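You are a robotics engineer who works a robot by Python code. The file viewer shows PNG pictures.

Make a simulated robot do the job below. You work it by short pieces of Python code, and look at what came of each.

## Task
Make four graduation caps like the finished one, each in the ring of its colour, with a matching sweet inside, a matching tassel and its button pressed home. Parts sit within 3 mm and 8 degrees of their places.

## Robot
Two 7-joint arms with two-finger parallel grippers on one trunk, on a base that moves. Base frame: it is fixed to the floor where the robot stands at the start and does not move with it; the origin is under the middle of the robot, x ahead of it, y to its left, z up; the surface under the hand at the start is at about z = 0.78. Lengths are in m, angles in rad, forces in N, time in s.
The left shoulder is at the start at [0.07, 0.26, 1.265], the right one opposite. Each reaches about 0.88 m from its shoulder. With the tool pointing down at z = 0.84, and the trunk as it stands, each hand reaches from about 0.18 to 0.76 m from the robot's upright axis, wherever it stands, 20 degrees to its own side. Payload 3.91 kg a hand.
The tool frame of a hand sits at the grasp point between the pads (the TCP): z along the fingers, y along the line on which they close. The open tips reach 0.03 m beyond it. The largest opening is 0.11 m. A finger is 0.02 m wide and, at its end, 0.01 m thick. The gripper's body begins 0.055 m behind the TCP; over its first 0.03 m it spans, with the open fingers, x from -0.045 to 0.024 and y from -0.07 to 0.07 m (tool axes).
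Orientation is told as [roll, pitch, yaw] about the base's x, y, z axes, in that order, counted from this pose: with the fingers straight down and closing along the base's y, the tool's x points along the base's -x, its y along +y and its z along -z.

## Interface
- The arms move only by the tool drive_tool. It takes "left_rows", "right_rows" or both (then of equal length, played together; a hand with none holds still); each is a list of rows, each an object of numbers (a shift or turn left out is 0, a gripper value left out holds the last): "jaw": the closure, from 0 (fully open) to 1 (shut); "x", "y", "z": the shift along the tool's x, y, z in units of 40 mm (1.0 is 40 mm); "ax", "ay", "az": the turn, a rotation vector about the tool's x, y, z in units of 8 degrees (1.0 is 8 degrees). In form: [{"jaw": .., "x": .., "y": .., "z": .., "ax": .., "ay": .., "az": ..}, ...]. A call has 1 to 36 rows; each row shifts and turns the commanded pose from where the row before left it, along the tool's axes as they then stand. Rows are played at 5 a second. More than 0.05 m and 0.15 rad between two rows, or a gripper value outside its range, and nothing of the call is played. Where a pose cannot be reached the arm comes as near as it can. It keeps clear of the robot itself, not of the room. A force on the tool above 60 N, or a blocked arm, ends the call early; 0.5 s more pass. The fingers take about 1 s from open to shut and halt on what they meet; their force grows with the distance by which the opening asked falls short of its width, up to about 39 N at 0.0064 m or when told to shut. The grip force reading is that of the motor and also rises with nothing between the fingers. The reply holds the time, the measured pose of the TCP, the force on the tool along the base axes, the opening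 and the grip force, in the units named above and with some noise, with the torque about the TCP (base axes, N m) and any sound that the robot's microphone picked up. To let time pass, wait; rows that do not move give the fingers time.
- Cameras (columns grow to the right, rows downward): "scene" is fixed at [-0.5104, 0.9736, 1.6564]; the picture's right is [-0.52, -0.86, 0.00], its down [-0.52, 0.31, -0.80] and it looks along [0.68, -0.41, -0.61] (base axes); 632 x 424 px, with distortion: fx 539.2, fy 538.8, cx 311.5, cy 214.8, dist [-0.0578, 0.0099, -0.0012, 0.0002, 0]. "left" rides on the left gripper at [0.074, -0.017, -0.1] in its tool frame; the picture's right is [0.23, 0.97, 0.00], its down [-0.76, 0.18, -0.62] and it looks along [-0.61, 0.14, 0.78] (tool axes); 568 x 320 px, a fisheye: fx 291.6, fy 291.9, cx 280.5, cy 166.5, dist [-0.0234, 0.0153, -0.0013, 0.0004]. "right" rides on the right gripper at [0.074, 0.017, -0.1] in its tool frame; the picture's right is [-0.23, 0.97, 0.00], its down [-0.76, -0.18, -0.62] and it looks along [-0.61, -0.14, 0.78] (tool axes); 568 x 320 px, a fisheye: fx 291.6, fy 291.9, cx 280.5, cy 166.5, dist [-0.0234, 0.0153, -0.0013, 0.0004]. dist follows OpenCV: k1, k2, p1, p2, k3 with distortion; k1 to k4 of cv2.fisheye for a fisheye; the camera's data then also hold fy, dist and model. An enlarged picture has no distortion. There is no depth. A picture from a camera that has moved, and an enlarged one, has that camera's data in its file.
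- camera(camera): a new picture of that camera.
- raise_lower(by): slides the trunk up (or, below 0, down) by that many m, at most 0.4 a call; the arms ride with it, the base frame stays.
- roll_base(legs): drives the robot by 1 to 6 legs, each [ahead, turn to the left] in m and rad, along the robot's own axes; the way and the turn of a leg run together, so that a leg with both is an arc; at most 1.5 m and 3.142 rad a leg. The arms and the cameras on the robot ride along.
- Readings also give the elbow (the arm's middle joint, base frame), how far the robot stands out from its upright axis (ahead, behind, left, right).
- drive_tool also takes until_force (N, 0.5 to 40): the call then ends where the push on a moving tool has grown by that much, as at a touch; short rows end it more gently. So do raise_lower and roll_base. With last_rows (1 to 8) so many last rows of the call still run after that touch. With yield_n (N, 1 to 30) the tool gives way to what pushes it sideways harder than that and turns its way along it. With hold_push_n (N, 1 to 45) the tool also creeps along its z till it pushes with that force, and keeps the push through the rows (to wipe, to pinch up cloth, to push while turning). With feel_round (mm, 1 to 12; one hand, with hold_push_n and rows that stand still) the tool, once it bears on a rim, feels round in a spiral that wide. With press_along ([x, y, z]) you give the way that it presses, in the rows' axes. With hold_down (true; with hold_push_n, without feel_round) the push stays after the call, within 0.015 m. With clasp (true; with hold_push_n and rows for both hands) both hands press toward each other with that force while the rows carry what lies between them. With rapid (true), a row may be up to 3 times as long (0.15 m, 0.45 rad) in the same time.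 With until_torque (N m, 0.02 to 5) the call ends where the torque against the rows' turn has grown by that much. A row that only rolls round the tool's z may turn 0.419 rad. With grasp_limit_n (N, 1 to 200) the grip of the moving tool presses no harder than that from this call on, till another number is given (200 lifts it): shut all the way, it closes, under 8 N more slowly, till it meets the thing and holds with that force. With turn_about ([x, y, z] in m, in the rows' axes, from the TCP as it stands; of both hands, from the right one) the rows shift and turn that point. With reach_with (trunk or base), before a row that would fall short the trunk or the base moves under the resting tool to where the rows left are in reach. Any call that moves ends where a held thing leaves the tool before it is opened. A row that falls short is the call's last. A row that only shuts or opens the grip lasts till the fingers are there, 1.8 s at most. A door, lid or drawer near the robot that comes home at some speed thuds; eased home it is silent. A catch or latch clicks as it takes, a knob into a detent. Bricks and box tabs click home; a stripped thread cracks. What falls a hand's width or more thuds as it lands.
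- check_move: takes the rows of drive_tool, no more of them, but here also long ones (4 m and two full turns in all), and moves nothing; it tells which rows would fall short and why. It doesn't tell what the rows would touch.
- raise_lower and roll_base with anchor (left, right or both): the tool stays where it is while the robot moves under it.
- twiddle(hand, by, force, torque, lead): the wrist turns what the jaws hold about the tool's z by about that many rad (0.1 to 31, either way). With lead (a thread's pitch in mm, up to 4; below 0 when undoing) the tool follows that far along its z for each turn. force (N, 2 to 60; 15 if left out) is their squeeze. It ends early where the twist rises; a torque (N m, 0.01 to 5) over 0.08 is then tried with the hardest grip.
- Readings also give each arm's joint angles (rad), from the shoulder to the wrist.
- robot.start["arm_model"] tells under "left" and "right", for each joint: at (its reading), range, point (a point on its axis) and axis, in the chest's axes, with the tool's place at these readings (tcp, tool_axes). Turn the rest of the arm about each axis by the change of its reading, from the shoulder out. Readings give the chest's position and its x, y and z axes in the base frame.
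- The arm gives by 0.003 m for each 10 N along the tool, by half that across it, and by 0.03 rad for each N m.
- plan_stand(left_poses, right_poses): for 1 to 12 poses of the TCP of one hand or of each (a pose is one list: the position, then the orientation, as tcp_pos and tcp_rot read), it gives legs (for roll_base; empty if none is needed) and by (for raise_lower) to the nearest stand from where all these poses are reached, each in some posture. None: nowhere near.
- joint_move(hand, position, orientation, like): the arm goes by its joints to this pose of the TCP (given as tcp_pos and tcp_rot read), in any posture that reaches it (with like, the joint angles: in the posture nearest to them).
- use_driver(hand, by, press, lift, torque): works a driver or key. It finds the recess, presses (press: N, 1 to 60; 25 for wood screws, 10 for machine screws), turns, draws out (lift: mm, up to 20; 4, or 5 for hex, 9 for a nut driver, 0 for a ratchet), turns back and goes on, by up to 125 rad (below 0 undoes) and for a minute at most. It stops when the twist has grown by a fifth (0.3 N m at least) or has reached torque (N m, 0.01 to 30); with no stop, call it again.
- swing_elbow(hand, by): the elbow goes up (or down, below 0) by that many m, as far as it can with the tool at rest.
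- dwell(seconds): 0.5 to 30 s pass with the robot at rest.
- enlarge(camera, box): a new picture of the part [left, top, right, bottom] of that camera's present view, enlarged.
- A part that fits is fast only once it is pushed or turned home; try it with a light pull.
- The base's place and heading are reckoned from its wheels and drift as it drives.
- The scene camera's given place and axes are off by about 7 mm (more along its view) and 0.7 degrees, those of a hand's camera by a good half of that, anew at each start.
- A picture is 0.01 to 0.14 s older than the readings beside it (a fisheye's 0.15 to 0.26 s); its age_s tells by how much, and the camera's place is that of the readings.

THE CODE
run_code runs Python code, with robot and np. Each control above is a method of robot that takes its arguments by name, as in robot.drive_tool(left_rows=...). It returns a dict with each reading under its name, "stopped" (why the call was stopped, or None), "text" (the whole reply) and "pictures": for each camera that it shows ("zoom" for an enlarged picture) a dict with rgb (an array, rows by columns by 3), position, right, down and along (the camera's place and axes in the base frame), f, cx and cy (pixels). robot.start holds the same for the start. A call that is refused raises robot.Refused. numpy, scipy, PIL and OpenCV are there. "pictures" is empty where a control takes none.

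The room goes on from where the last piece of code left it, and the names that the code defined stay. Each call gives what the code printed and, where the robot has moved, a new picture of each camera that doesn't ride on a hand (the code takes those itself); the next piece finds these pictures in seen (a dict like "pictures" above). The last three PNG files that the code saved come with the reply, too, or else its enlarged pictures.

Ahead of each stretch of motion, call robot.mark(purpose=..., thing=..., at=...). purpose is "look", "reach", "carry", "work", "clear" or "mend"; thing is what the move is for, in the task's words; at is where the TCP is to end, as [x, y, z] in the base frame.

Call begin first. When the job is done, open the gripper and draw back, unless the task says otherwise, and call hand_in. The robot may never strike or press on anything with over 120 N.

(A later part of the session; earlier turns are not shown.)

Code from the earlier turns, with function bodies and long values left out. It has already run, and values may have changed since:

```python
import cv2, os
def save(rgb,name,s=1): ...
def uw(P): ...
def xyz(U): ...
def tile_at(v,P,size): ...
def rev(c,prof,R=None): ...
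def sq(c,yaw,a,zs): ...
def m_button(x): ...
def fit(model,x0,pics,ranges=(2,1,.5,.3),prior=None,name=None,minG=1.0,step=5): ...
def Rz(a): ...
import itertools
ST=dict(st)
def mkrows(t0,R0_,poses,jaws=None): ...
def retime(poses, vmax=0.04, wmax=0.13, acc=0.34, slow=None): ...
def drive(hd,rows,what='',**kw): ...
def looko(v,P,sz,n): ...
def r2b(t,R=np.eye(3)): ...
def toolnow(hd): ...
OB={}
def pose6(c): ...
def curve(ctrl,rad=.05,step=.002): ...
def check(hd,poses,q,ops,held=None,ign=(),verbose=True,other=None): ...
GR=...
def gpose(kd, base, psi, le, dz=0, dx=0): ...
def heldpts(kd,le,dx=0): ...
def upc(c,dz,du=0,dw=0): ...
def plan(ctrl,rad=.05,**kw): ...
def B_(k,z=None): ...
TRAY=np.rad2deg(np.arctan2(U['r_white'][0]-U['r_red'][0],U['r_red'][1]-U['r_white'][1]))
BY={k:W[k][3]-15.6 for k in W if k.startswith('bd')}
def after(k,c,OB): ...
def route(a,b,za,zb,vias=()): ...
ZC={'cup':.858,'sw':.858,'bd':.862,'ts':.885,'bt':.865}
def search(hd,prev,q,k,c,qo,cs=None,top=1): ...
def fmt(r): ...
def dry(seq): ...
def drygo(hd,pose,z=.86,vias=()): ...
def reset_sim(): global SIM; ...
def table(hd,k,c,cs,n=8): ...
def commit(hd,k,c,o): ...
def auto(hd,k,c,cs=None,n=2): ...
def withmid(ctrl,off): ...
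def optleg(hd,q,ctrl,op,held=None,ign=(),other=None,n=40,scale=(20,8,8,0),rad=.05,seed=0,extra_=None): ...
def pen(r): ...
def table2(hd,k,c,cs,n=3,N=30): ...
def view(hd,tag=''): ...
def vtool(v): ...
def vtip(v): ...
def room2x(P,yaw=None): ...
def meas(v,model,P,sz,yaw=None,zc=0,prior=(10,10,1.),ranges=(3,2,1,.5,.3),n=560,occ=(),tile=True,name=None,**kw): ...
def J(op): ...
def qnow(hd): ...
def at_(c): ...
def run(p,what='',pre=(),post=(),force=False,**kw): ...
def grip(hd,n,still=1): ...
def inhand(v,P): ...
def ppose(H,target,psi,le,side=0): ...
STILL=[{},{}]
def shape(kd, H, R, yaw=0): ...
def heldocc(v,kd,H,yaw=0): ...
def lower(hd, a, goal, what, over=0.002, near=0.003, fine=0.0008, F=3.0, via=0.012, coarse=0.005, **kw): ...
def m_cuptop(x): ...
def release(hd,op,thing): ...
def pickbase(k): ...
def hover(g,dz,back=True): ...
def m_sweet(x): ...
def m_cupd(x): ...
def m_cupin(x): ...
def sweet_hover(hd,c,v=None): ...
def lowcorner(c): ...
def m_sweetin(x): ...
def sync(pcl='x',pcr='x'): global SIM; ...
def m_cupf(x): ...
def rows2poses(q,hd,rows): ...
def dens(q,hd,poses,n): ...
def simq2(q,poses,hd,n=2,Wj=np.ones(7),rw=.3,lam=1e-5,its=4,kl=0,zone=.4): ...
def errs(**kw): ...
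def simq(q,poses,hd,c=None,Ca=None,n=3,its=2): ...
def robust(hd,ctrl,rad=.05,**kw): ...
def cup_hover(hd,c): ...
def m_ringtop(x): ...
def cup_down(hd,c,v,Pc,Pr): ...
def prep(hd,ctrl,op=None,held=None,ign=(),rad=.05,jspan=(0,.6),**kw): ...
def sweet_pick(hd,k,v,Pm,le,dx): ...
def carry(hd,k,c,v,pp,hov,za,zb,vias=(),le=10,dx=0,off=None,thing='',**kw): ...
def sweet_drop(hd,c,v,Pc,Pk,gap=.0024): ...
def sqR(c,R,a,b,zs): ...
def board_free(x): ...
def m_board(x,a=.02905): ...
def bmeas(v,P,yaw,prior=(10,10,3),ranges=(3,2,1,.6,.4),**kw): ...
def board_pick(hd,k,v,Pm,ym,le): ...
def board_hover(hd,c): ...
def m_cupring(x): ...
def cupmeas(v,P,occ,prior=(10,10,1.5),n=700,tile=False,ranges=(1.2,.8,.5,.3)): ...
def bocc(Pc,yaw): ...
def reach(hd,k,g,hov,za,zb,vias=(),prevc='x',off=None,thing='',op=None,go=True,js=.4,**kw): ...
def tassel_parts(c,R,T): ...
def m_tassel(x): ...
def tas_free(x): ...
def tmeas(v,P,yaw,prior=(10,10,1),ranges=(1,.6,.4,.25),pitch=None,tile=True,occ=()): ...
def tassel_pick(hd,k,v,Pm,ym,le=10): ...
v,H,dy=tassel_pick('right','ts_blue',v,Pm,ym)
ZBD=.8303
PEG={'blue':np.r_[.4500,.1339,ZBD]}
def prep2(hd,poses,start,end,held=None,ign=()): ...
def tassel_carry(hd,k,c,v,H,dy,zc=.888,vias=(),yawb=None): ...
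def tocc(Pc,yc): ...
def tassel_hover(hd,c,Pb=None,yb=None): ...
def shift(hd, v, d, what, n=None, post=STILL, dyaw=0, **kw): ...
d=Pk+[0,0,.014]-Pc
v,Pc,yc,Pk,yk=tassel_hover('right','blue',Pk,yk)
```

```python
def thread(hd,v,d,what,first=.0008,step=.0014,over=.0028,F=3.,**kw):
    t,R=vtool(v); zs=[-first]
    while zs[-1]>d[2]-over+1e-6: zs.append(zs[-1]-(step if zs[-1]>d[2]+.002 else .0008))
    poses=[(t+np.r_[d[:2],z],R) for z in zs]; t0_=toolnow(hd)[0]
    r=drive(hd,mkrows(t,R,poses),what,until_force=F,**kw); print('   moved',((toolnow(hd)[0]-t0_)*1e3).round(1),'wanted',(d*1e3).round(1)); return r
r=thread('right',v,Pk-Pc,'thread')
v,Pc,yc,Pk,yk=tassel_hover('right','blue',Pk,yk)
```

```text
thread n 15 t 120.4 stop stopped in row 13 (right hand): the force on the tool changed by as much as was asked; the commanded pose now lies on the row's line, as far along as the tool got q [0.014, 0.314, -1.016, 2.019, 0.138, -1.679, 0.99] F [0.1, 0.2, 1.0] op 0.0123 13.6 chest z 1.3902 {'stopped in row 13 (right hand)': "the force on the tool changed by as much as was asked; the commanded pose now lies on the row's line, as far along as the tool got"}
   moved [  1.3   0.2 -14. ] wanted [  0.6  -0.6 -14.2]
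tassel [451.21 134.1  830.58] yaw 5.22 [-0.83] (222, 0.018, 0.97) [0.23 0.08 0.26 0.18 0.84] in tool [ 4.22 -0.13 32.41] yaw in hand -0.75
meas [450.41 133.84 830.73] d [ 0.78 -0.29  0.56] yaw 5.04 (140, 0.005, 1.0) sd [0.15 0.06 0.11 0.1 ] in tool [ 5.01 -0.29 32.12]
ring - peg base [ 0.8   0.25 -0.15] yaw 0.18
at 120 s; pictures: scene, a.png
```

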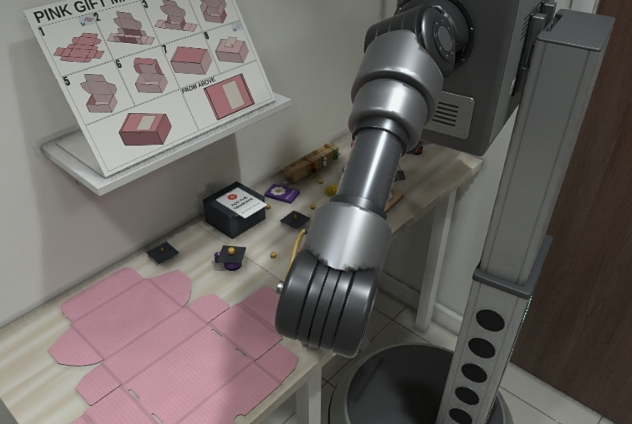

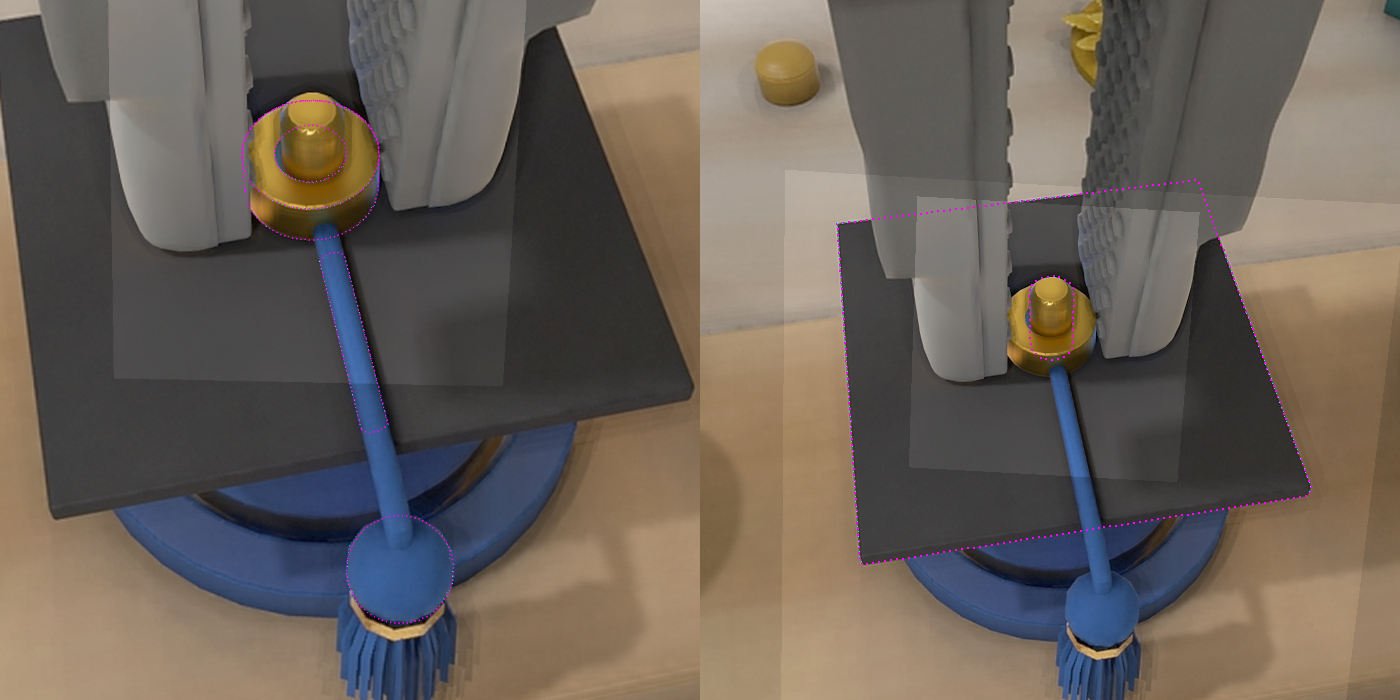

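```python
after('ts_blue','blue',OB); PEG['blue']=np.r_[.450,.134,ZBD]
r=release('right',.03,'blue tassel')
sync('x','blue'); GR['bt'].update(zt=.0018); ZC['bt']=.865
o=table2('right','bt3','blue',list(itertools.product((5,25,45),(0,5),(5,25,45))),6,N=4)
```

```text
open n 1 t 121.0 stop None q [0.014, 0.314, -1.018, 2.019, 0.138, -1.679, 0.991] F [-0.5, 0.6, 0.4] op 0.0303 0.1 chest z 1.3902 {'left_mean force': [-0.12, 0.17, -0.12], 'right_mean force': [-0.04, -0.32, 0.54]}
r bt3 blue 0.72 [ 5  5 25] [0. 0. 0. 0.] e0.000 m0.26 arm0.064 h0.058 o0.024 hl0.990 ot0.31 [ 0.1 -0.  -0.6  1.5  0.1 -1.5  0.6] | [0. 0. 0. 0.] e0.000 m0.21 arm0.066 h0.062 o0.033 hl0.042 ot0.31 [-0.1  0.2 -0.8  2.   0.1 -1.7  0.5]
r bt3 blue 0.74 [25  5 25] [0. 0. 0. 0.] e0.000 m0.27 arm0.063 h0.057 o0.023 hl0.990 ot0.31 [ 0.1 -0.  -0.6  1.5  0.  -1.5  0.3] | [0. 0. 0. 0.] e0.000 m0.21 arm0.063 h0.061 o0.031 hl0.042 ot0.31 [-0.1  0.2 -0.8  2.   0.1 -1.7  0.5]
r bt3 blue 0.78 [5 5 5] [0. 0. 0. 0.] e0.000 m0.26 arm0.064 h0.058 o0.024 hl0.990 ot0.31 [ 0.1 -0.  -0.6  1.5  0.1 -1.5  0.6] | [0. 0. 0. 0.] e0.000 m0.19 arm0.066 h0.062 o0.033 hl0.042 ot0.31 [-0.1  0.2 -0.9  2.   0.2 -1.8  0.8]
r bt3 blue 0.83 [25  5 45] [0. 0. 0. 0.] e0.000 m0.27 arm0.063 h0.057 o0.023 hl0.990 ot0.31 [ 0.1 -0.  -0.6  1.5  0.  -1.5  0.3] | [0. 0. 0. 0.] e0.000 m0.22 arm0.063 h0.061 o0.031 hl0.042 ot0.31 [-0.2  0.1 -0.6  2.  -0.1 -1.7  0.1]
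r bt3 blue 0.84 [ 5  5 45] [0. 0. 0. 0.] e0.000 m0.26 arm0.064 h0.058 o0.024 hl0.990 ot0.31 [ 0.1 -0.  -0.6  1.5  0.1 -1.5  0.6] | [0. 0. 0. 0.] e0.000 m0.21 arm0.066 h0.063 o0.033 hl0.042 ot0.31 [-0.2  0.1 -0.6  2.  -0.1 -1.7  0.1]
r bt3 blue 0.89 [45  5 45] [0. 0. 0. 0.] e0.000 m0.27 arm0.059 h0.074 o0.024 hl0.990 ot0.31 [ 0.1 -0.1 -0.5  1.5 -0.1 -1.5 -0.1] | [0. 0. 0. 0.] e0.000 m0.22 arm0.059 h0.077 o0.031 hl0.042 ot0.31 [-0.2  0.1 -0.6  2.  -0.1 -1.7  0.1]
at 121 s; pictures: scene
```

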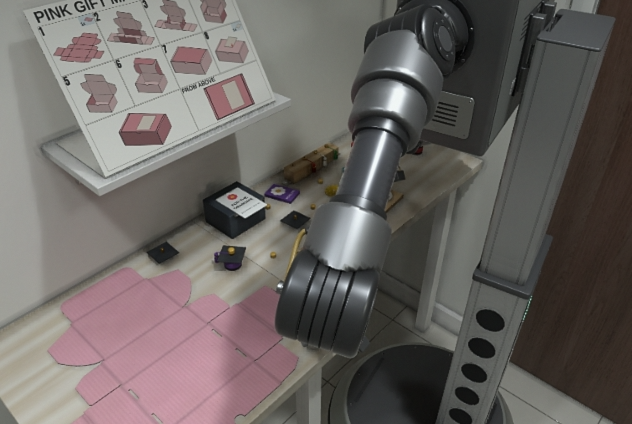

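```python
g=gpose('bt',pickbase('bt3'),5,5,dx=.001)
r=reach('right','bt3',g,hover(g,.024),.858,.835,prevc='blue',thing='button for the blue cap',op=.03)
v=view('right'); Pb2,yb2=bmeas(v,pickbase('bd2')+[0,0,.0097],BY['bd2']); i1=fit.ims[0]
Pm=meas(v,m_button,pickbase('bt3'),.028,zc=.006,prior=(10,10,1),n=700,ranges=(2.5,1.5,1,.5,.3)); save(np.hstack([i1,fit.ims[0]]),'a.png')
```

```text
n 8 e 0.0000 marg 0.26 (j6@2) dq 0.12 arm 0.066 shelf hand (0.066, 'shelf', 5) obj (0.03, 'bd2', 7) held  other 0.31 q [ 0.14 -0.03 -0.63  1.55  0.15 -1.61  0.58]
  robust [('shelf', 0.066, array([ 0.1, -0. , -0.6,  1.5,  0.2, -1.6,  0.6])), ('shelf', 0.066, array([ 0.1, -0. , -0.6,  1.5,  0.1, -1.6,  0.6])), ('shelf', 0.066, array([ 0.1, -0. , -0.6,  1.5,  0.2, -1.6,  0.5]))]
  n 4 e 0.0000 marg 0.36 (j2@3) dq 0.03 arm 0.064 self hand (0.058, 'card', 3) obj (0.025, 'bd2', 2) held  other 0.35 q [ 0.14 -0.04 -0.62  1.46  0.15 -1.53  0.57]
reach n 10 t 123.0 stop None q [0.143, -0.024, -0.635, 1.548, 0.154, -1.614, 0.583] F [-0.1, -0.1, 0.2] op 0.0303 0.0 chest z 1.3902 {'left_mean force': [-0.03, 0.2, 0.02], 'right_mean force': [0.25, -0.17, -0.15]}
   end err mm [ 0.1 -0.8 -0.5] deg [-0.06 -0.01  0.05] dq vs sim [-0.  0. -0.  0.  0. -0.  0.]
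meas [570.4  268.83 787.07] d [ 0.58 -0.13 -0.43] yaw 4.74 (251, 0.019, 0.93) sd [0.09 0.1  0.14 0.09] in tool [ 2.29 81.25 45.89]
meas [578.11 188.61 776.91] d [-0.05 -1.47 -0.89] yaw None (259, 0.051, 0.92) sd [0.27 0.06 0.45] in tool [ 2.44  0.66 56.08]
at 123 s; pictures: scene, a.png
```

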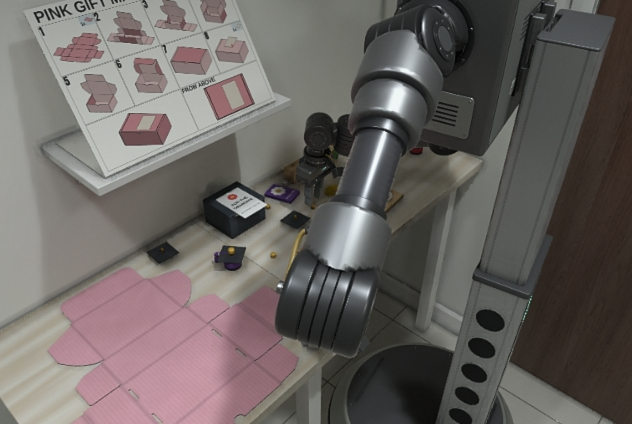

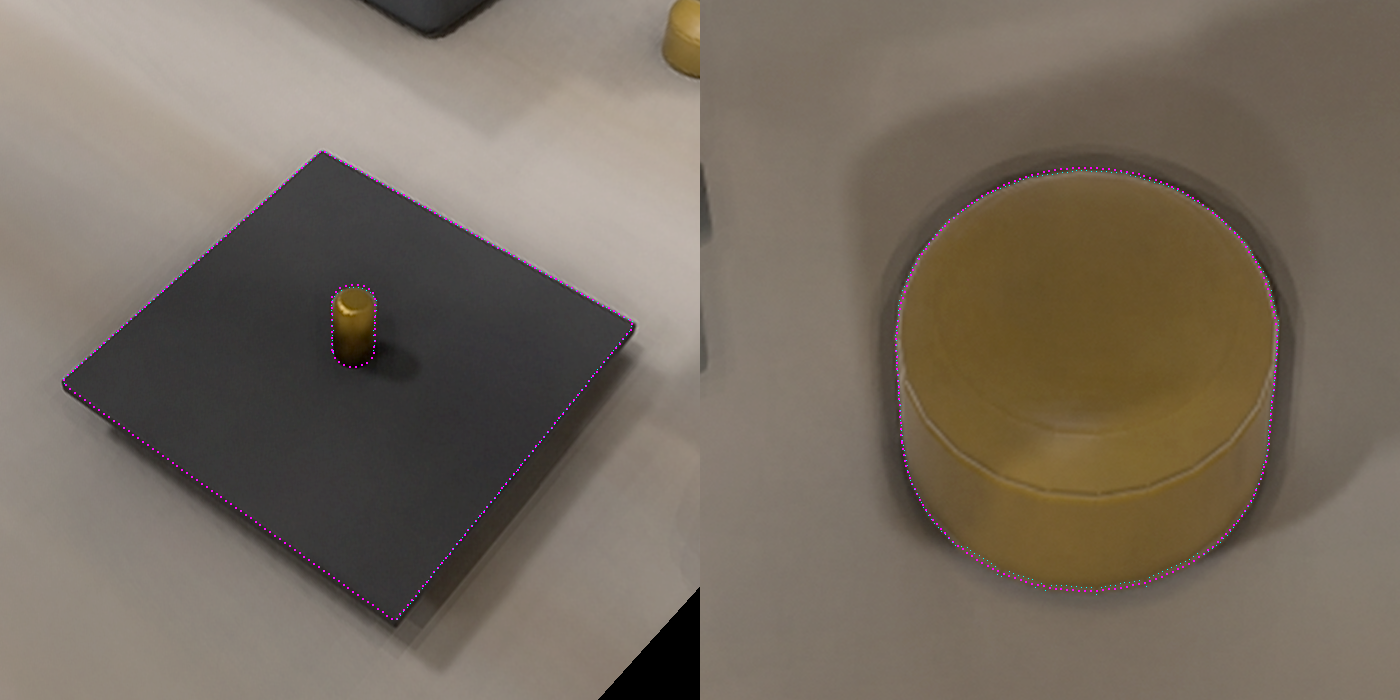

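```python
def m_boardtop(x):
    c=x[:3]*1e-3; return [(sq(c,x[3],.02905,(0,)),None),(sq(c,x[3],.02905,(0,-.002)),lambda N,S,p:N[:,1]>.3),(rev(c,[(.003,0),(.003,.011),(.0022,.0119)]),lambda N,S,p:N[:,1]<.3)]
Pb3,yb3=meas(v,m_boardtop,Pb2+[-.0007,0,.0007],.1,yaw=yb2,n=900,ranges=(.6,.5,.4,.3),prior=(10,10,3),tile=False); i1=cv2.resize(fit.ims[0],(700,700))
def bprof(r,hc,ht,rm,hm): return [(r,0),(r,hc),(rm,hm),(rm*.5,hm+(ht-hm)*.75),(.0003,ht)]
def but_free(x):
    c=x[:3]*1e-3; r,hc,ht,rm,hm=x[3:8]*1e-3
    return [(rev(c,bprof(r,hc,ht,rm,hm)),None),(rev(c,[(r,hc)]),lambda N,S,p:N[:,1]>.4)]
pic=looko(v,xyz(Pm)+[0,0,.006],.024,700)
for z in (Pb3[2]-.01,):
    x,info=fit(but_free,np.r_[room2x(np.r_[Pm[:2],z]),7.5,8,12,5.6,10.6],[pic],(.5,.4,.25,.15),prior=[10,10,.05,1,1,.3,.3,1]); print(uw(x[:3]),x[3:],info)
save(np.hstack([i1,fit.ims[0]]),'a.png')
```

```text
meas [569.36 267.91 788.36] d [-0.34 -0.92  0.59] yaw 4.75 (635, 0.05, 0.92) sd [0.04 0.06 0.1  0.07] in tool [ 3.29 80.43 44.51]
[577.7087 188.6534 778.3623] [ 7.5237  7.5758 12.      5.5681 10.5427] (404, 0.025, 1.0)
at 123 s; pictures: a.png
```

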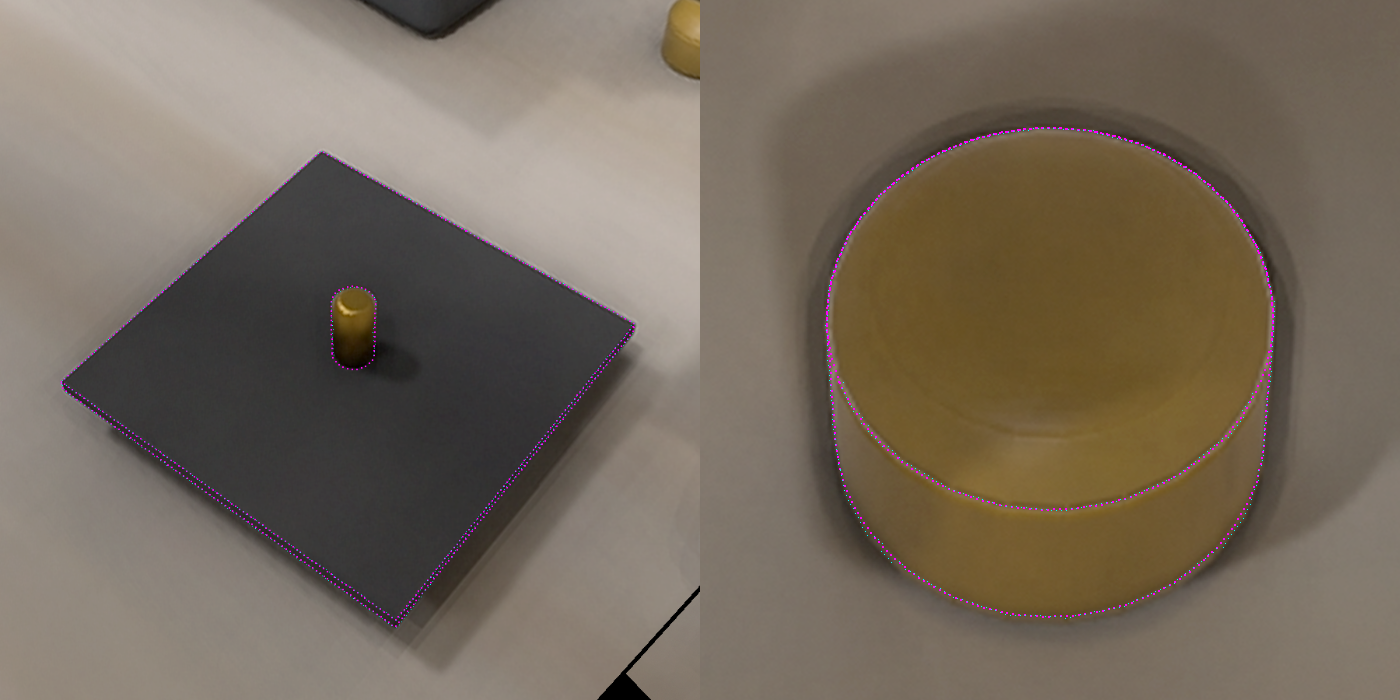

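```python
def m_button(x):
    c=x[:3]*1e-3; return [(rev(c,bprof(.00752,.00758,.012,.00557,.01054)),None),(rev(c,[(.00752,.00758)]),lambda N,S,p:N[:,1]>.4)]
def btmeas(v,P,prior=(10,10,.7),ranges=(1.5,1,.5,.25,.15),**kw): return meas(v,m_button,P,.026,zc=.006,prior=prior,n=700,ranges=ranges,**kw)
Pm=btmeas(v,uw(x[:3])*1e-3,tile=False,ranges=(.4,.25,.15))
def button_pick(hd,k,v,Pm,le,dx=.001,psi=None):
    a=vtip(v); g=gpose('bt',Pm,a[3] if psi is None else psi,le,dx=dx)
    p=prep(hd,[a,upc(g,.014),g],ign=(k,),vmax=.01)
    r=run(p,'down',post=[{}],until_force=3); r=grip(hd,36); assert .010<r[hd+'_opening']<.0165
    v=view(hd); t,R=pose6(g); Hw=(Pm-t)@R; t,R=vtool(v); print('wanted',Hw*1e3)
    Pc=btmeas(v,t+R@Hw,name='b.png'); print('low corner above table',(lowcorner(vtip(v))-Pc[2])*1e3)
    return v,inhand(v,Pc)
v,H=button_pick('right','bt3',v,Pm,5)
def button_hover(hd,c,Pb=None,yb=None,ranges=(2.5,1.5,1,.6,.4)):
    v=view(hd); t,R=vtool(v); Pb=PEG.get(c,B_('r_'+c,ZBD)) if Pb is None else Pb; yb=TRAY if yb is None else yb
    tile_at(v,xyz(Pb),.1)
    Pc=btmeas(v,t+R@H,prior=(10,10,.3),ranges=(.6,.4,.25,.15)); i1=fit.ims[0]
    Pk,yk=bmeas(v,Pb,yb,occ=tocc(Pb,yb)+[xyz(rev(Pc,[(.0077,0),(.0077,.012)]))],tile=False,ranges=ranges); save(np.hstack([i1,fit.ims[0]]),'a.png')
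    print('button - peg base',((Pc-Pk)*1e3).round(2)); return v,Pc,Pk,yk
pp=ppose(H,PEG['blue']+[0,0,.0053],5,5)
r=carry('right','bt3','blue',v,pp,upc(pp,.0135),.83,.862,le=5,dx=.001,thing='button onto the peg of the blue cap')
v,Pc,Pk,yk=button_hover('right','blue')
```

```text
meas [577.73 188.65 778.32] d [ 0.02 -0.   -0.04] yaw None (369, 0.025, 1.0) sd [0.19 0.04 0.32] in tool [ 2.69  0.74 54.64]
  n 5 e 0.0000 marg 0.37 (j2@4) dq 0.03 arm 0.065 self hand (0.06, 'card', 3) obj (0.026, 'bd2', 2) held  other 0.35 q [ 0.14 -0.03 -0.62  1.47  0.15 -1.54  0.57]
down n 6 t 124.5 stop None q [0.14, -0.035, -0.625, 1.473, 0.15, -1.541, 0.578] F [1.0, 0.2, 0.0] op 0.0303 0.1 chest z 1.3902 {}
   end err mm [0.3 1.9 0.5] deg [-0.07 -0.    0.05] dq vs sim [ 0.   -0.   -0.01  0.    0.   -0.    0.01]
grip n 2 t 125.2 stop None q [0.141, -0.035, -0.627, 1.471, 0.15, -1.541, 0.578] F [-0.1, 0.7, 0.1] op 0.0134 39.2 chest z 1.3902 {'left_mean force': [0.06, 0.2, 0.08], 'right_mean force': [-0.09, -0.38, 0.0]}
wanted [ 1.432  -0.     32.5565]
meas [577.62 190.77 777.92] d [ 0.22 -0.2  -0.04] yaw None (184, 0.037, 0.98) sd [0.29 0.08 0.42] in tool [ 1.23 -0.22 32.61]
low corner above table 1.838207663083291
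  n 8 e 0.0000 marg 0.19 (j6@6) dq 0.13 arm 0.065 self hand (0.06, 'card', 0) obj (0.032, 'bd2', 0) held (0.041, 'bd2', 0) other 0.31 q [-0.05  0.23 -0.87  2.05  0.17 -1.8   0.83]
  robust [('shelf', 0.069, array([-0. ,  0.2, -0.9,  2. ,  0.2, -1.8,  0.8])), ('shelf', 0.069, array([-0.1,  0.2, -0.8,  2. ,  0.1, -1.8,  0.9])), ('shelf', 0.069, array([-0. ,  0.2, -0.9,  2. ,  0.2, -1.8,  0.8]))]
carry n 10 t 127.3 stop None q [-0.044, 0.23, -0.878, 2.056, 0.168, -1.806, 0.836] F [-0.3, -0.2, -0.2] op 0.0134 39.1 chest z 1.3902 {'left_mean force': [-0.27, 0.31, -0.23], 'right_mean force': [0.13, -0.43, 0.33]}
   end err mm [-0.6 -0.6  1.1] deg [-0.14 -0.03 -0.06] dq vs sim [ 0.    0.   -0.01  0.01  0.   -0.01  0.01]
meas [450.02 132.77 849.44] d [-0.    0.02  0.01] yaw None (184, 0.034, 0.98) sd [0.18 0.07 0.26] in tool [ 1.23 -0.2  32.59]
meas [450.14 133.77 830.37] d [ 0.14 -0.23  0.07] yaw 4.87 (132, 0.01, 0.99) sd [0.21 0.08 0.14 0.1 ] in tool [ 2.67  0.83 51.59]
button - peg base [-0.12 -1.01 19.06]
at 127 s; pictures: scene, b.png, a.png
```

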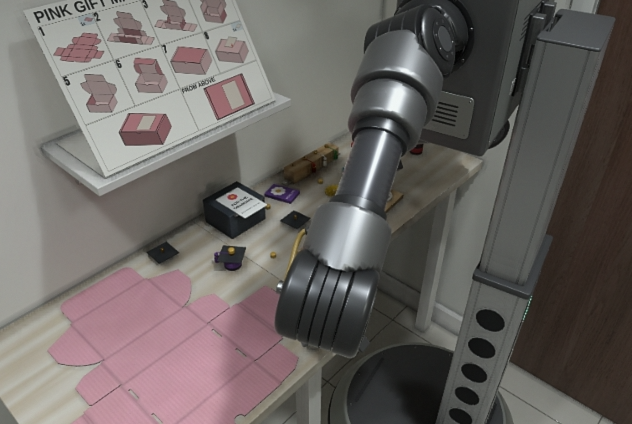

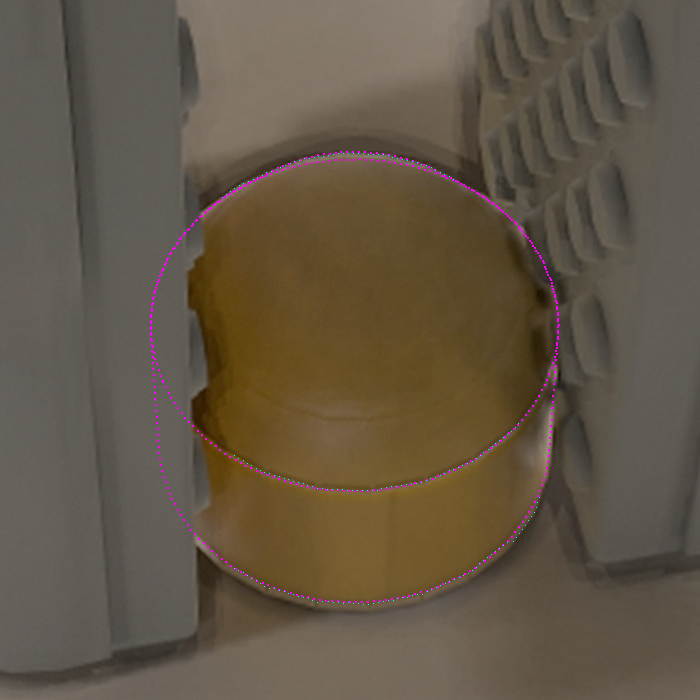

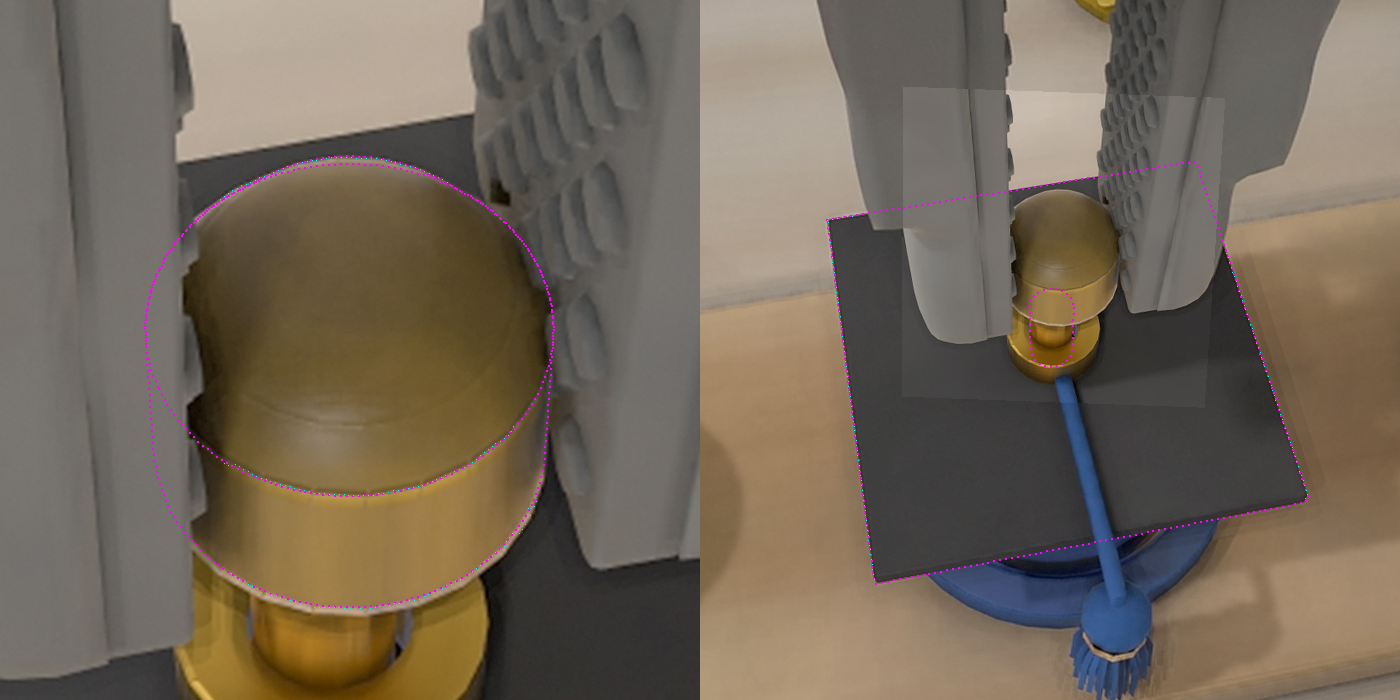

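```python
import inspect
v,Pc,Pk,yk=button_hover('right','blue',Pk,yk)
robot.mark(purpose='carry',thing='button',at=r2b(toolnow('right')[0]+Pk+[0,0,.0053]-Pc)[0].round(4).tolist())
r=shift('right',v,Pk+[0,0,.014]-Pc,'align')
v,Pc,Pk,yk=button_hover('right','blue',Pk,yk)
```

```text
meas [450.02 132.77 849.43] d [0.   0.02 0.01] yaw None (184, 0.032, 0.98) sd [0.18 0.07 0.26] in tool [ 1.23 -0.2  32.59]
meas [450.14 133.78 830.38] d [0.01 0.01 0.01] yaw 4.87 (132, 0.01, 0.99) sd [0.2  0.08 0.14 0.1 ] in tool [ 2.66  0.84 51.59]
button - peg base [-0.12 -1.01 19.05]
align n 4 t 128.2 stop None q [-0.045, 0.229, -0.876, 2.039, 0.169, -1.789, 0.833] F [0.4, -0.2, 0.3] op 0.0134 38.8 chest z 1.3902 {'left_mean force': [0.11, 0.14, 0.5], 'right_mean force': [0.31, 0.07, -0.02]}
meas [450.57 134.05 844.86] d [-0.03  0.04  0.03] yaw None (185, 0.033, 0.99) sd [0.18 0.07 0.26] in tool [ 1.25 -0.18 32.57]
meas [449.96 133.88 831.05] d [-0.19  0.1   0.67] yaw 5.04 (140, 0.01, 1.0) sd [0.18 0.07 0.13 0.1 ] in tool [ 3.08 -0.27 46.27]
button - peg base [ 0.61  0.17 13.81]
at 128 s; pictures: scene, a.png
```

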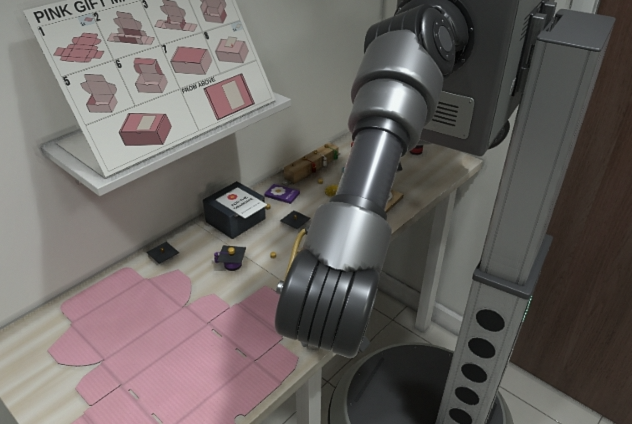

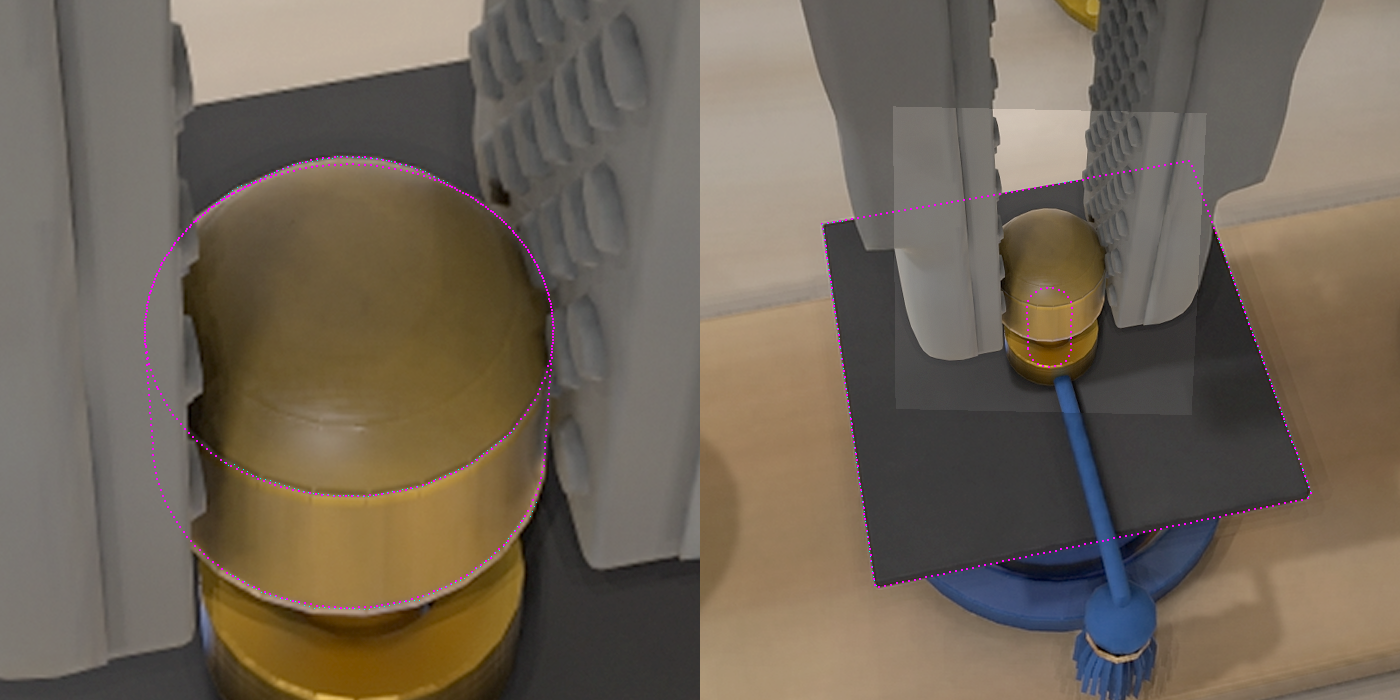

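```python
d=Pk+[0,0,.0053]-Pc
r=thread('right',v,d,'onto peg',step=.0012,over=.0015,F=3.)
print(r['text'])
v,Pc,Pk2,yk2=button_hover('right','blue',Pk,yk)
```

```text
onto peg n 11 t 131.2 stop stopped in row 11 (right hand): the force on the tool changed by as much as was asked; the commanded pose now lies on the row's line, as far along as the tool got q [-0.052, 0.229, -0.874, 2.014, 0.171, -1.761, 0.829] F [0.1, -1.4, 0.9] op 0.0134 39.1 chest z 1.3902 {'heard': 'snap', 'stopped in row 11 (right hand)': "the force on the tool changed by as much as was asked; the commanded pose now lies on the row's line, as far along as the tool got"}
   moved [-1.3 -0.6 -9.7] wanted [-0.6 -0.2 -8.5]
time: 131.2
left_tcp_pos: [0.0909, 0.588, 0.8412]
left_tcp_rot: [0.006, -0.351, -0.083]
left_wrist_force: [0.4, 0.5, 0.1]
left_torque: [0.04, 0.02, 0.0]
left_opening: 0.0438
left_gripper_force: 0.0
left_joint angles: [-0.499, 1.15, -0.881, 2.129, 0.14, -0.677, 0.689]
left_elbow: [-0.1568, 0.7377, 1.2267]
right_tcp_pos: [0.3994, 0.2435, 0.8677]
right_tcp_rot: [-0.004, -0.088, 0.348]
right_wrist_force: [0.1, -1.4, 0.9]
right_torque: [-0.03, -0.01, -0.01]
right_opening: 0.0134
right_gripper_force: 39.1
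right_joint angles: [-0.052, 0.229, -0.874, 2.014, 0.171, -1.761, 0.829]
right_elbow: [0.3056, -0.0567, 1.0155]
right joints allow a turn about the tool's z of: [2.443, -4.189]
trunk travel left (down, up): [-0.9, 0.04]
robot x, y, heading: [0.1008, 0.2005, 0.449]
stands out: [0.33, 0.284, 0.676, 0.396]
chest position: [0.1032, 0.2014, 1.3902]
chest axes: [[0.9004, 0.4351, 0.0001], [-0.4351, 0.9004, -0.0002], [-0.0001, 0.0001, 1.0]]
heard: snap
stopped in row 11 (right hand): the force on the tool changed by as much as was asked; the commanded pose now lies on the row's line, as far along as the tool got
meas [450.08 133.39 835.64] d [-0.05  0.02  0.05] yaw None (184, 0.039, 0.98) sd [0.18 0.08 0.26] in tool [ 1.27 -0.19 32.55]
meas [449.45 133.5  830.51] d [-0.51 -0.38 -0.54] yaw 4.39 (144, 0.01, 1.0) sd [0.14 0.05 0.12 0.1 ] in tool [ 2.34 -0.02 37.6 ]
button - peg base [ 0.63 -0.11  5.13]
at 131 s; pictures: scene, a.png
```

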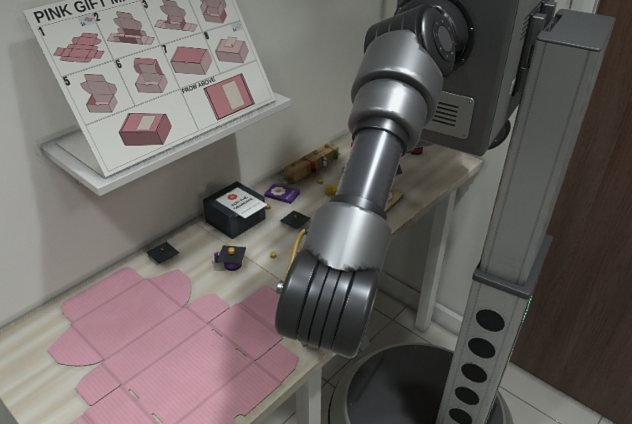

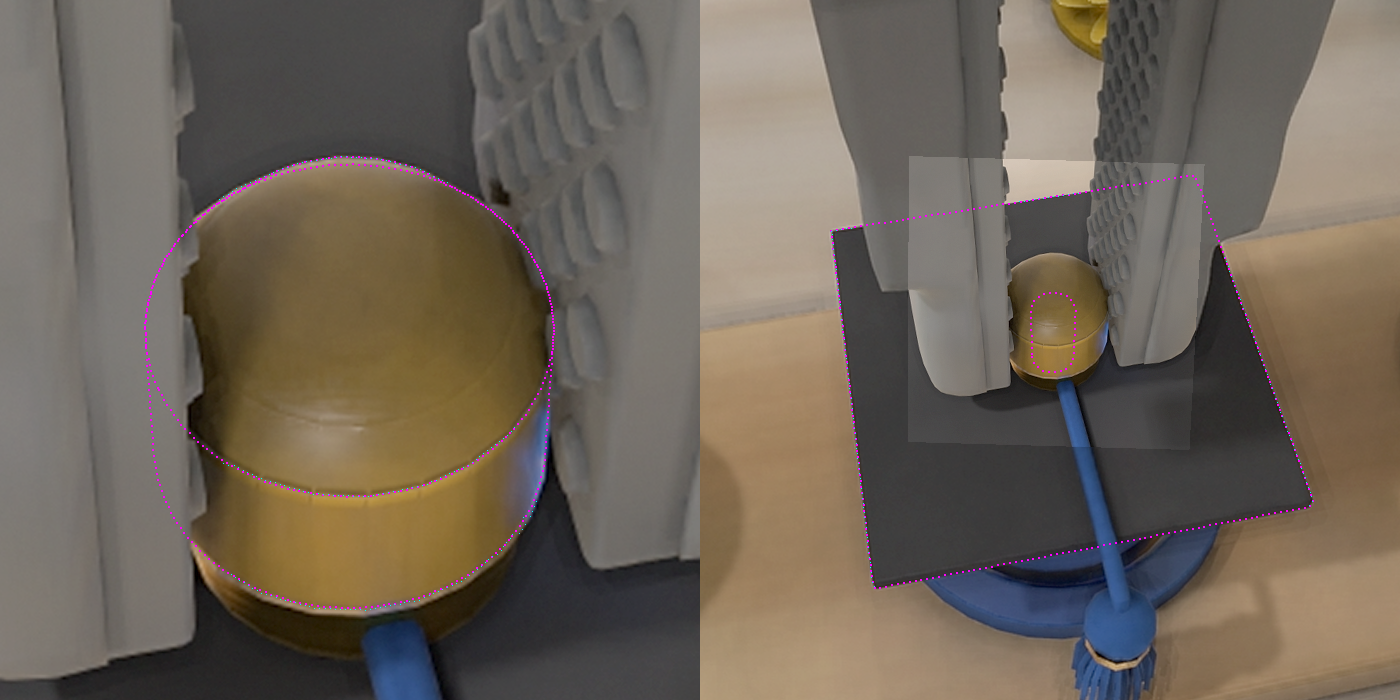

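```python
robot.mark(purpose='work',thing='button',at=r2b(toolnow('right')[0])[0].round(4).tolist())
t,R=vtool(v); t0_=toolnow('right')[0]
poses=[(t+[0,0,-.0008*(i+1)],R) for i in range(5)]
r=drive('right',mkrows(t,R,poses),'press',until_force=9); print((toolnow('right')[0]-t0_)*1e3)
v,Pc,Pk2,yk2=button_hover('right','blue',Pk2,yk2)
```

```text
press n 5 t 133.2 stop stopped in row 5 (right hand): the force on the tool changed by as much as was asked; the commanded pose now lies on the row's line, as far along as the tool got q [-0.051, 0.229, -0.876, 2.014, 0.169, -1.761, 0.833] F [0.1, 0.4, 1.7] op 0.0134 38.6 chest z 1.3902 {'stopped in row 5 (right hand)': "the force on the tool changed by as much as was asked; the commanded pose now lies on the row's line, as far along as the tool got"}
[-0.2091  0.4193 -0.0853]
meas [449.89 133.66 835.58] d [-0.06  0.02  0.05] yaw None (184, 0.037, 0.98) sd [0.18 0.08 0.26] in tool [ 1.28 -0.19 32.55]
meas [449.28 133.78 830.49] d [-0.17  0.28 -0.03] yaw 4.39 (144, 0.009, 1.0) sd [0.14 0.05 0.12 0.1 ] in tool [ 2.33 -0.01 37.56]
button - peg base [ 0.62 -0.12  5.09]
at 133 s; pictures: scene, a.png
```

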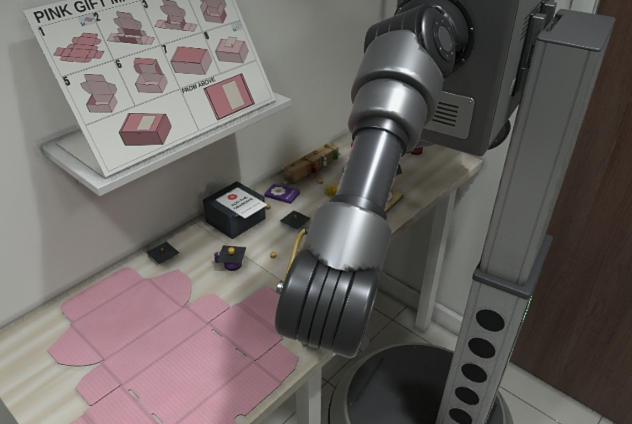

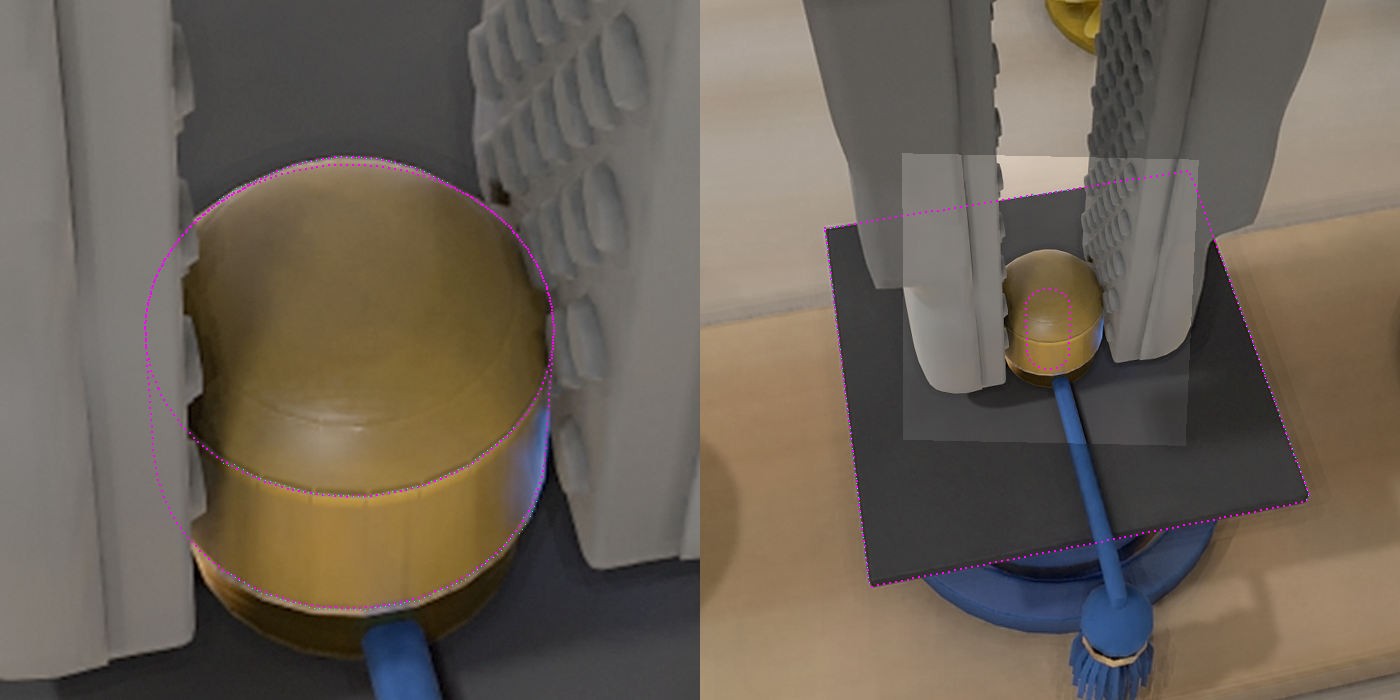

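```python
robot.mark(purpose='work',thing='button',at=r2b(toolnow('right')[0]+[0,0,.002])[0].round(4).tolist())
t0_=toolnow('right')[0]
r=shift('right',v,np.array([0,0,.0025]),'light pull',n=2,until_force=3); print((toolnow('right')[0]-t0_)*1e3)
v,Pc,Pk3,yk3=button_hover('right','blue',Pk2+[0,0,.001],yk2)
```

```text
light pull n 4 t 134.1 stop None q [-0.051, 0.229, -0.876, 2.019, 0.169, -1.766, 0.833] F [-0.3, 0.5, 0.7] op 0.0134 39.1 chest z 1.3902 {'left_mean force': [0.26, 0.28, -0.13], 'right_mean force': [-0.16, -0.04, 0.32]}
[-0.0326  0.0045  2.7327]
meas [449.44 133.7  838.03] d [-0.04  0.03  0.05] yaw None (185, 0.04, 0.99) sd [0.18 0.07 0.26] in tool [ 1.26 -0.19 32.55]
meas [448.88 133.86 832.86] d [-0.4   0.08  1.38] yaw 4.55 (146, 0.009, 1.0) sd [0.13 0.05 0.12 0.1 ] in tool [ 2.26  0.03 37.65]
button - peg base [ 0.57 -0.16  5.17]
at 134 s; pictures: scene, a.png
```

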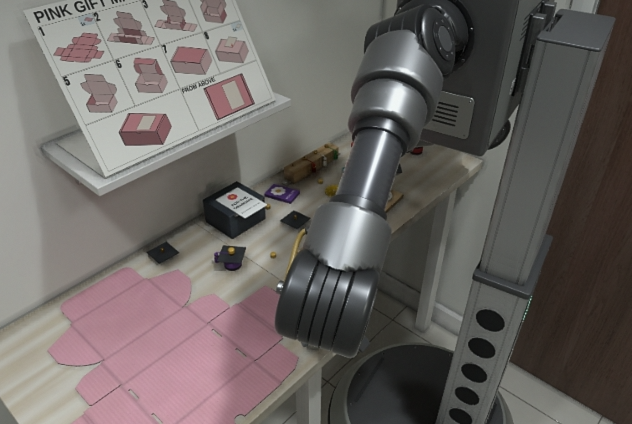

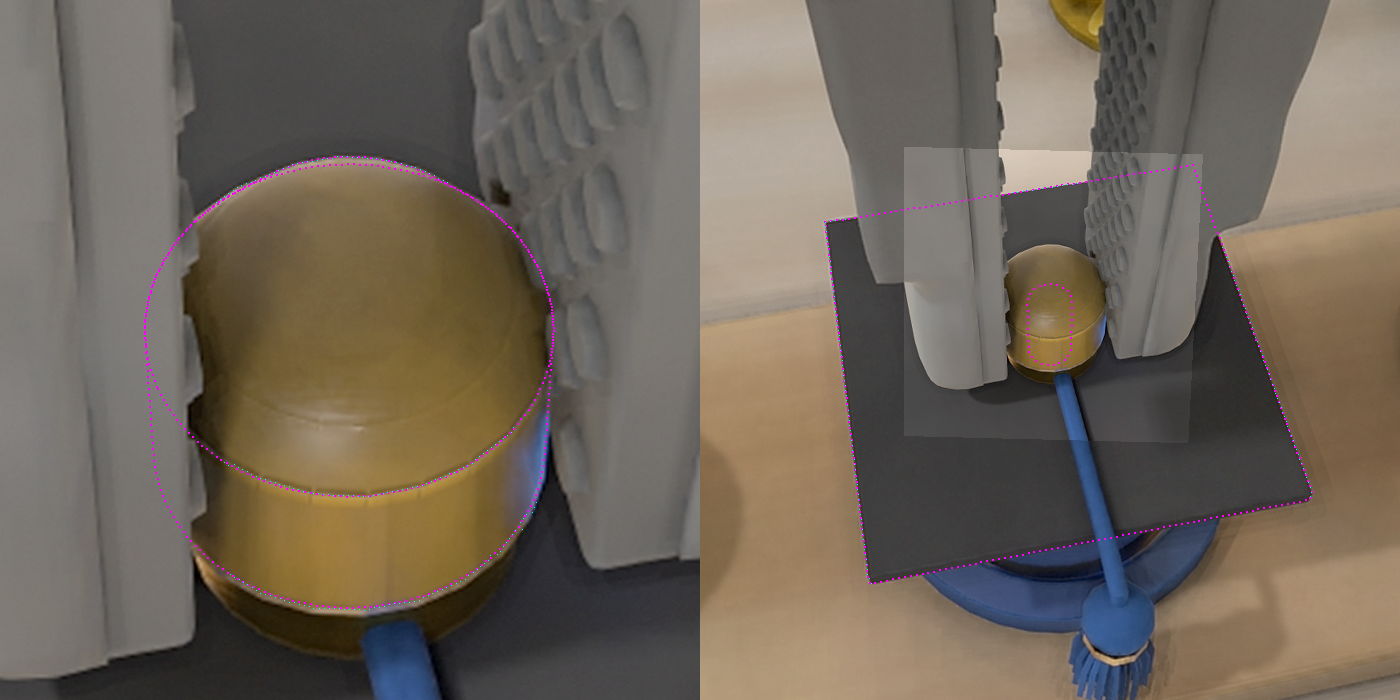

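```python
robot.mark(purpose='work',thing='button',at=r2b(toolnow('right')[0]-[0,0,.0025])[0].round(4).tolist())
t,R=vtool(v); t0_=toolnow('right')[0]
poses=[(t+[0,0,-z],R) for z in (.0012,.0022,.003,.0038,.0046,.0054)]
r=drive('right',mkrows(t,R,poses),'seat',until_force=4); print((toolnow('right')[0]-t0_)*1e3)
r=release('right',.036,'button')
v,Pc,Pk3,yk3=button_hover('right','blue',Pk2,yk2)
```

```text
seat n 6 t 135.7 stop stopped in row 5 (right hand): the force on the tool changed by as much as was asked; the commanded pose now lies on the row's line, as far along as the tool got q [-0.052, 0.229, -0.874, 2.014, 0.169, -1.761, 0.831] F [0.2, -0.1, 1.1] op 0.0134 38.9 chest z 1.3902 {'stopped in row 5 (right hand)': "the force on the tool changed by as much as was asked; the commanded pose now lies on the row's line, as far along as the tool got"}
[ 0.5658  0.3725 -1.1241]
open n 1 t 136.4 stop None q [-0.051, 0.23, -0.876, 2.014, 0.169, -1.761, 0.833] F [0.4, -0.4, -0.3] op 0.0365 0.1 chest z 1.3902 {'left_mean force': [-0.01, -0.24, -0.04], 'right_mean force': [0.26, -0.21, 0.44]}
meas [449.96 134.35 836.57] d [-0.08  0.09  0.29] yaw None (369, 0.054, 1.0) sd [0.17 0.05 0.25] in tool [ 1.27 -0.12 32.31]
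meas [449.35 134.42 831.43] d [0.07 0.64 0.95] yaw 4.53 (121, 0.007, 1.0) sd [0.14 0.07 0.15 0.2 ] in tool [ 2.32  0.01 37.38]
button - peg base [ 0.61 -0.06  5.14]
at 136 s; pictures: scene, a.png
```

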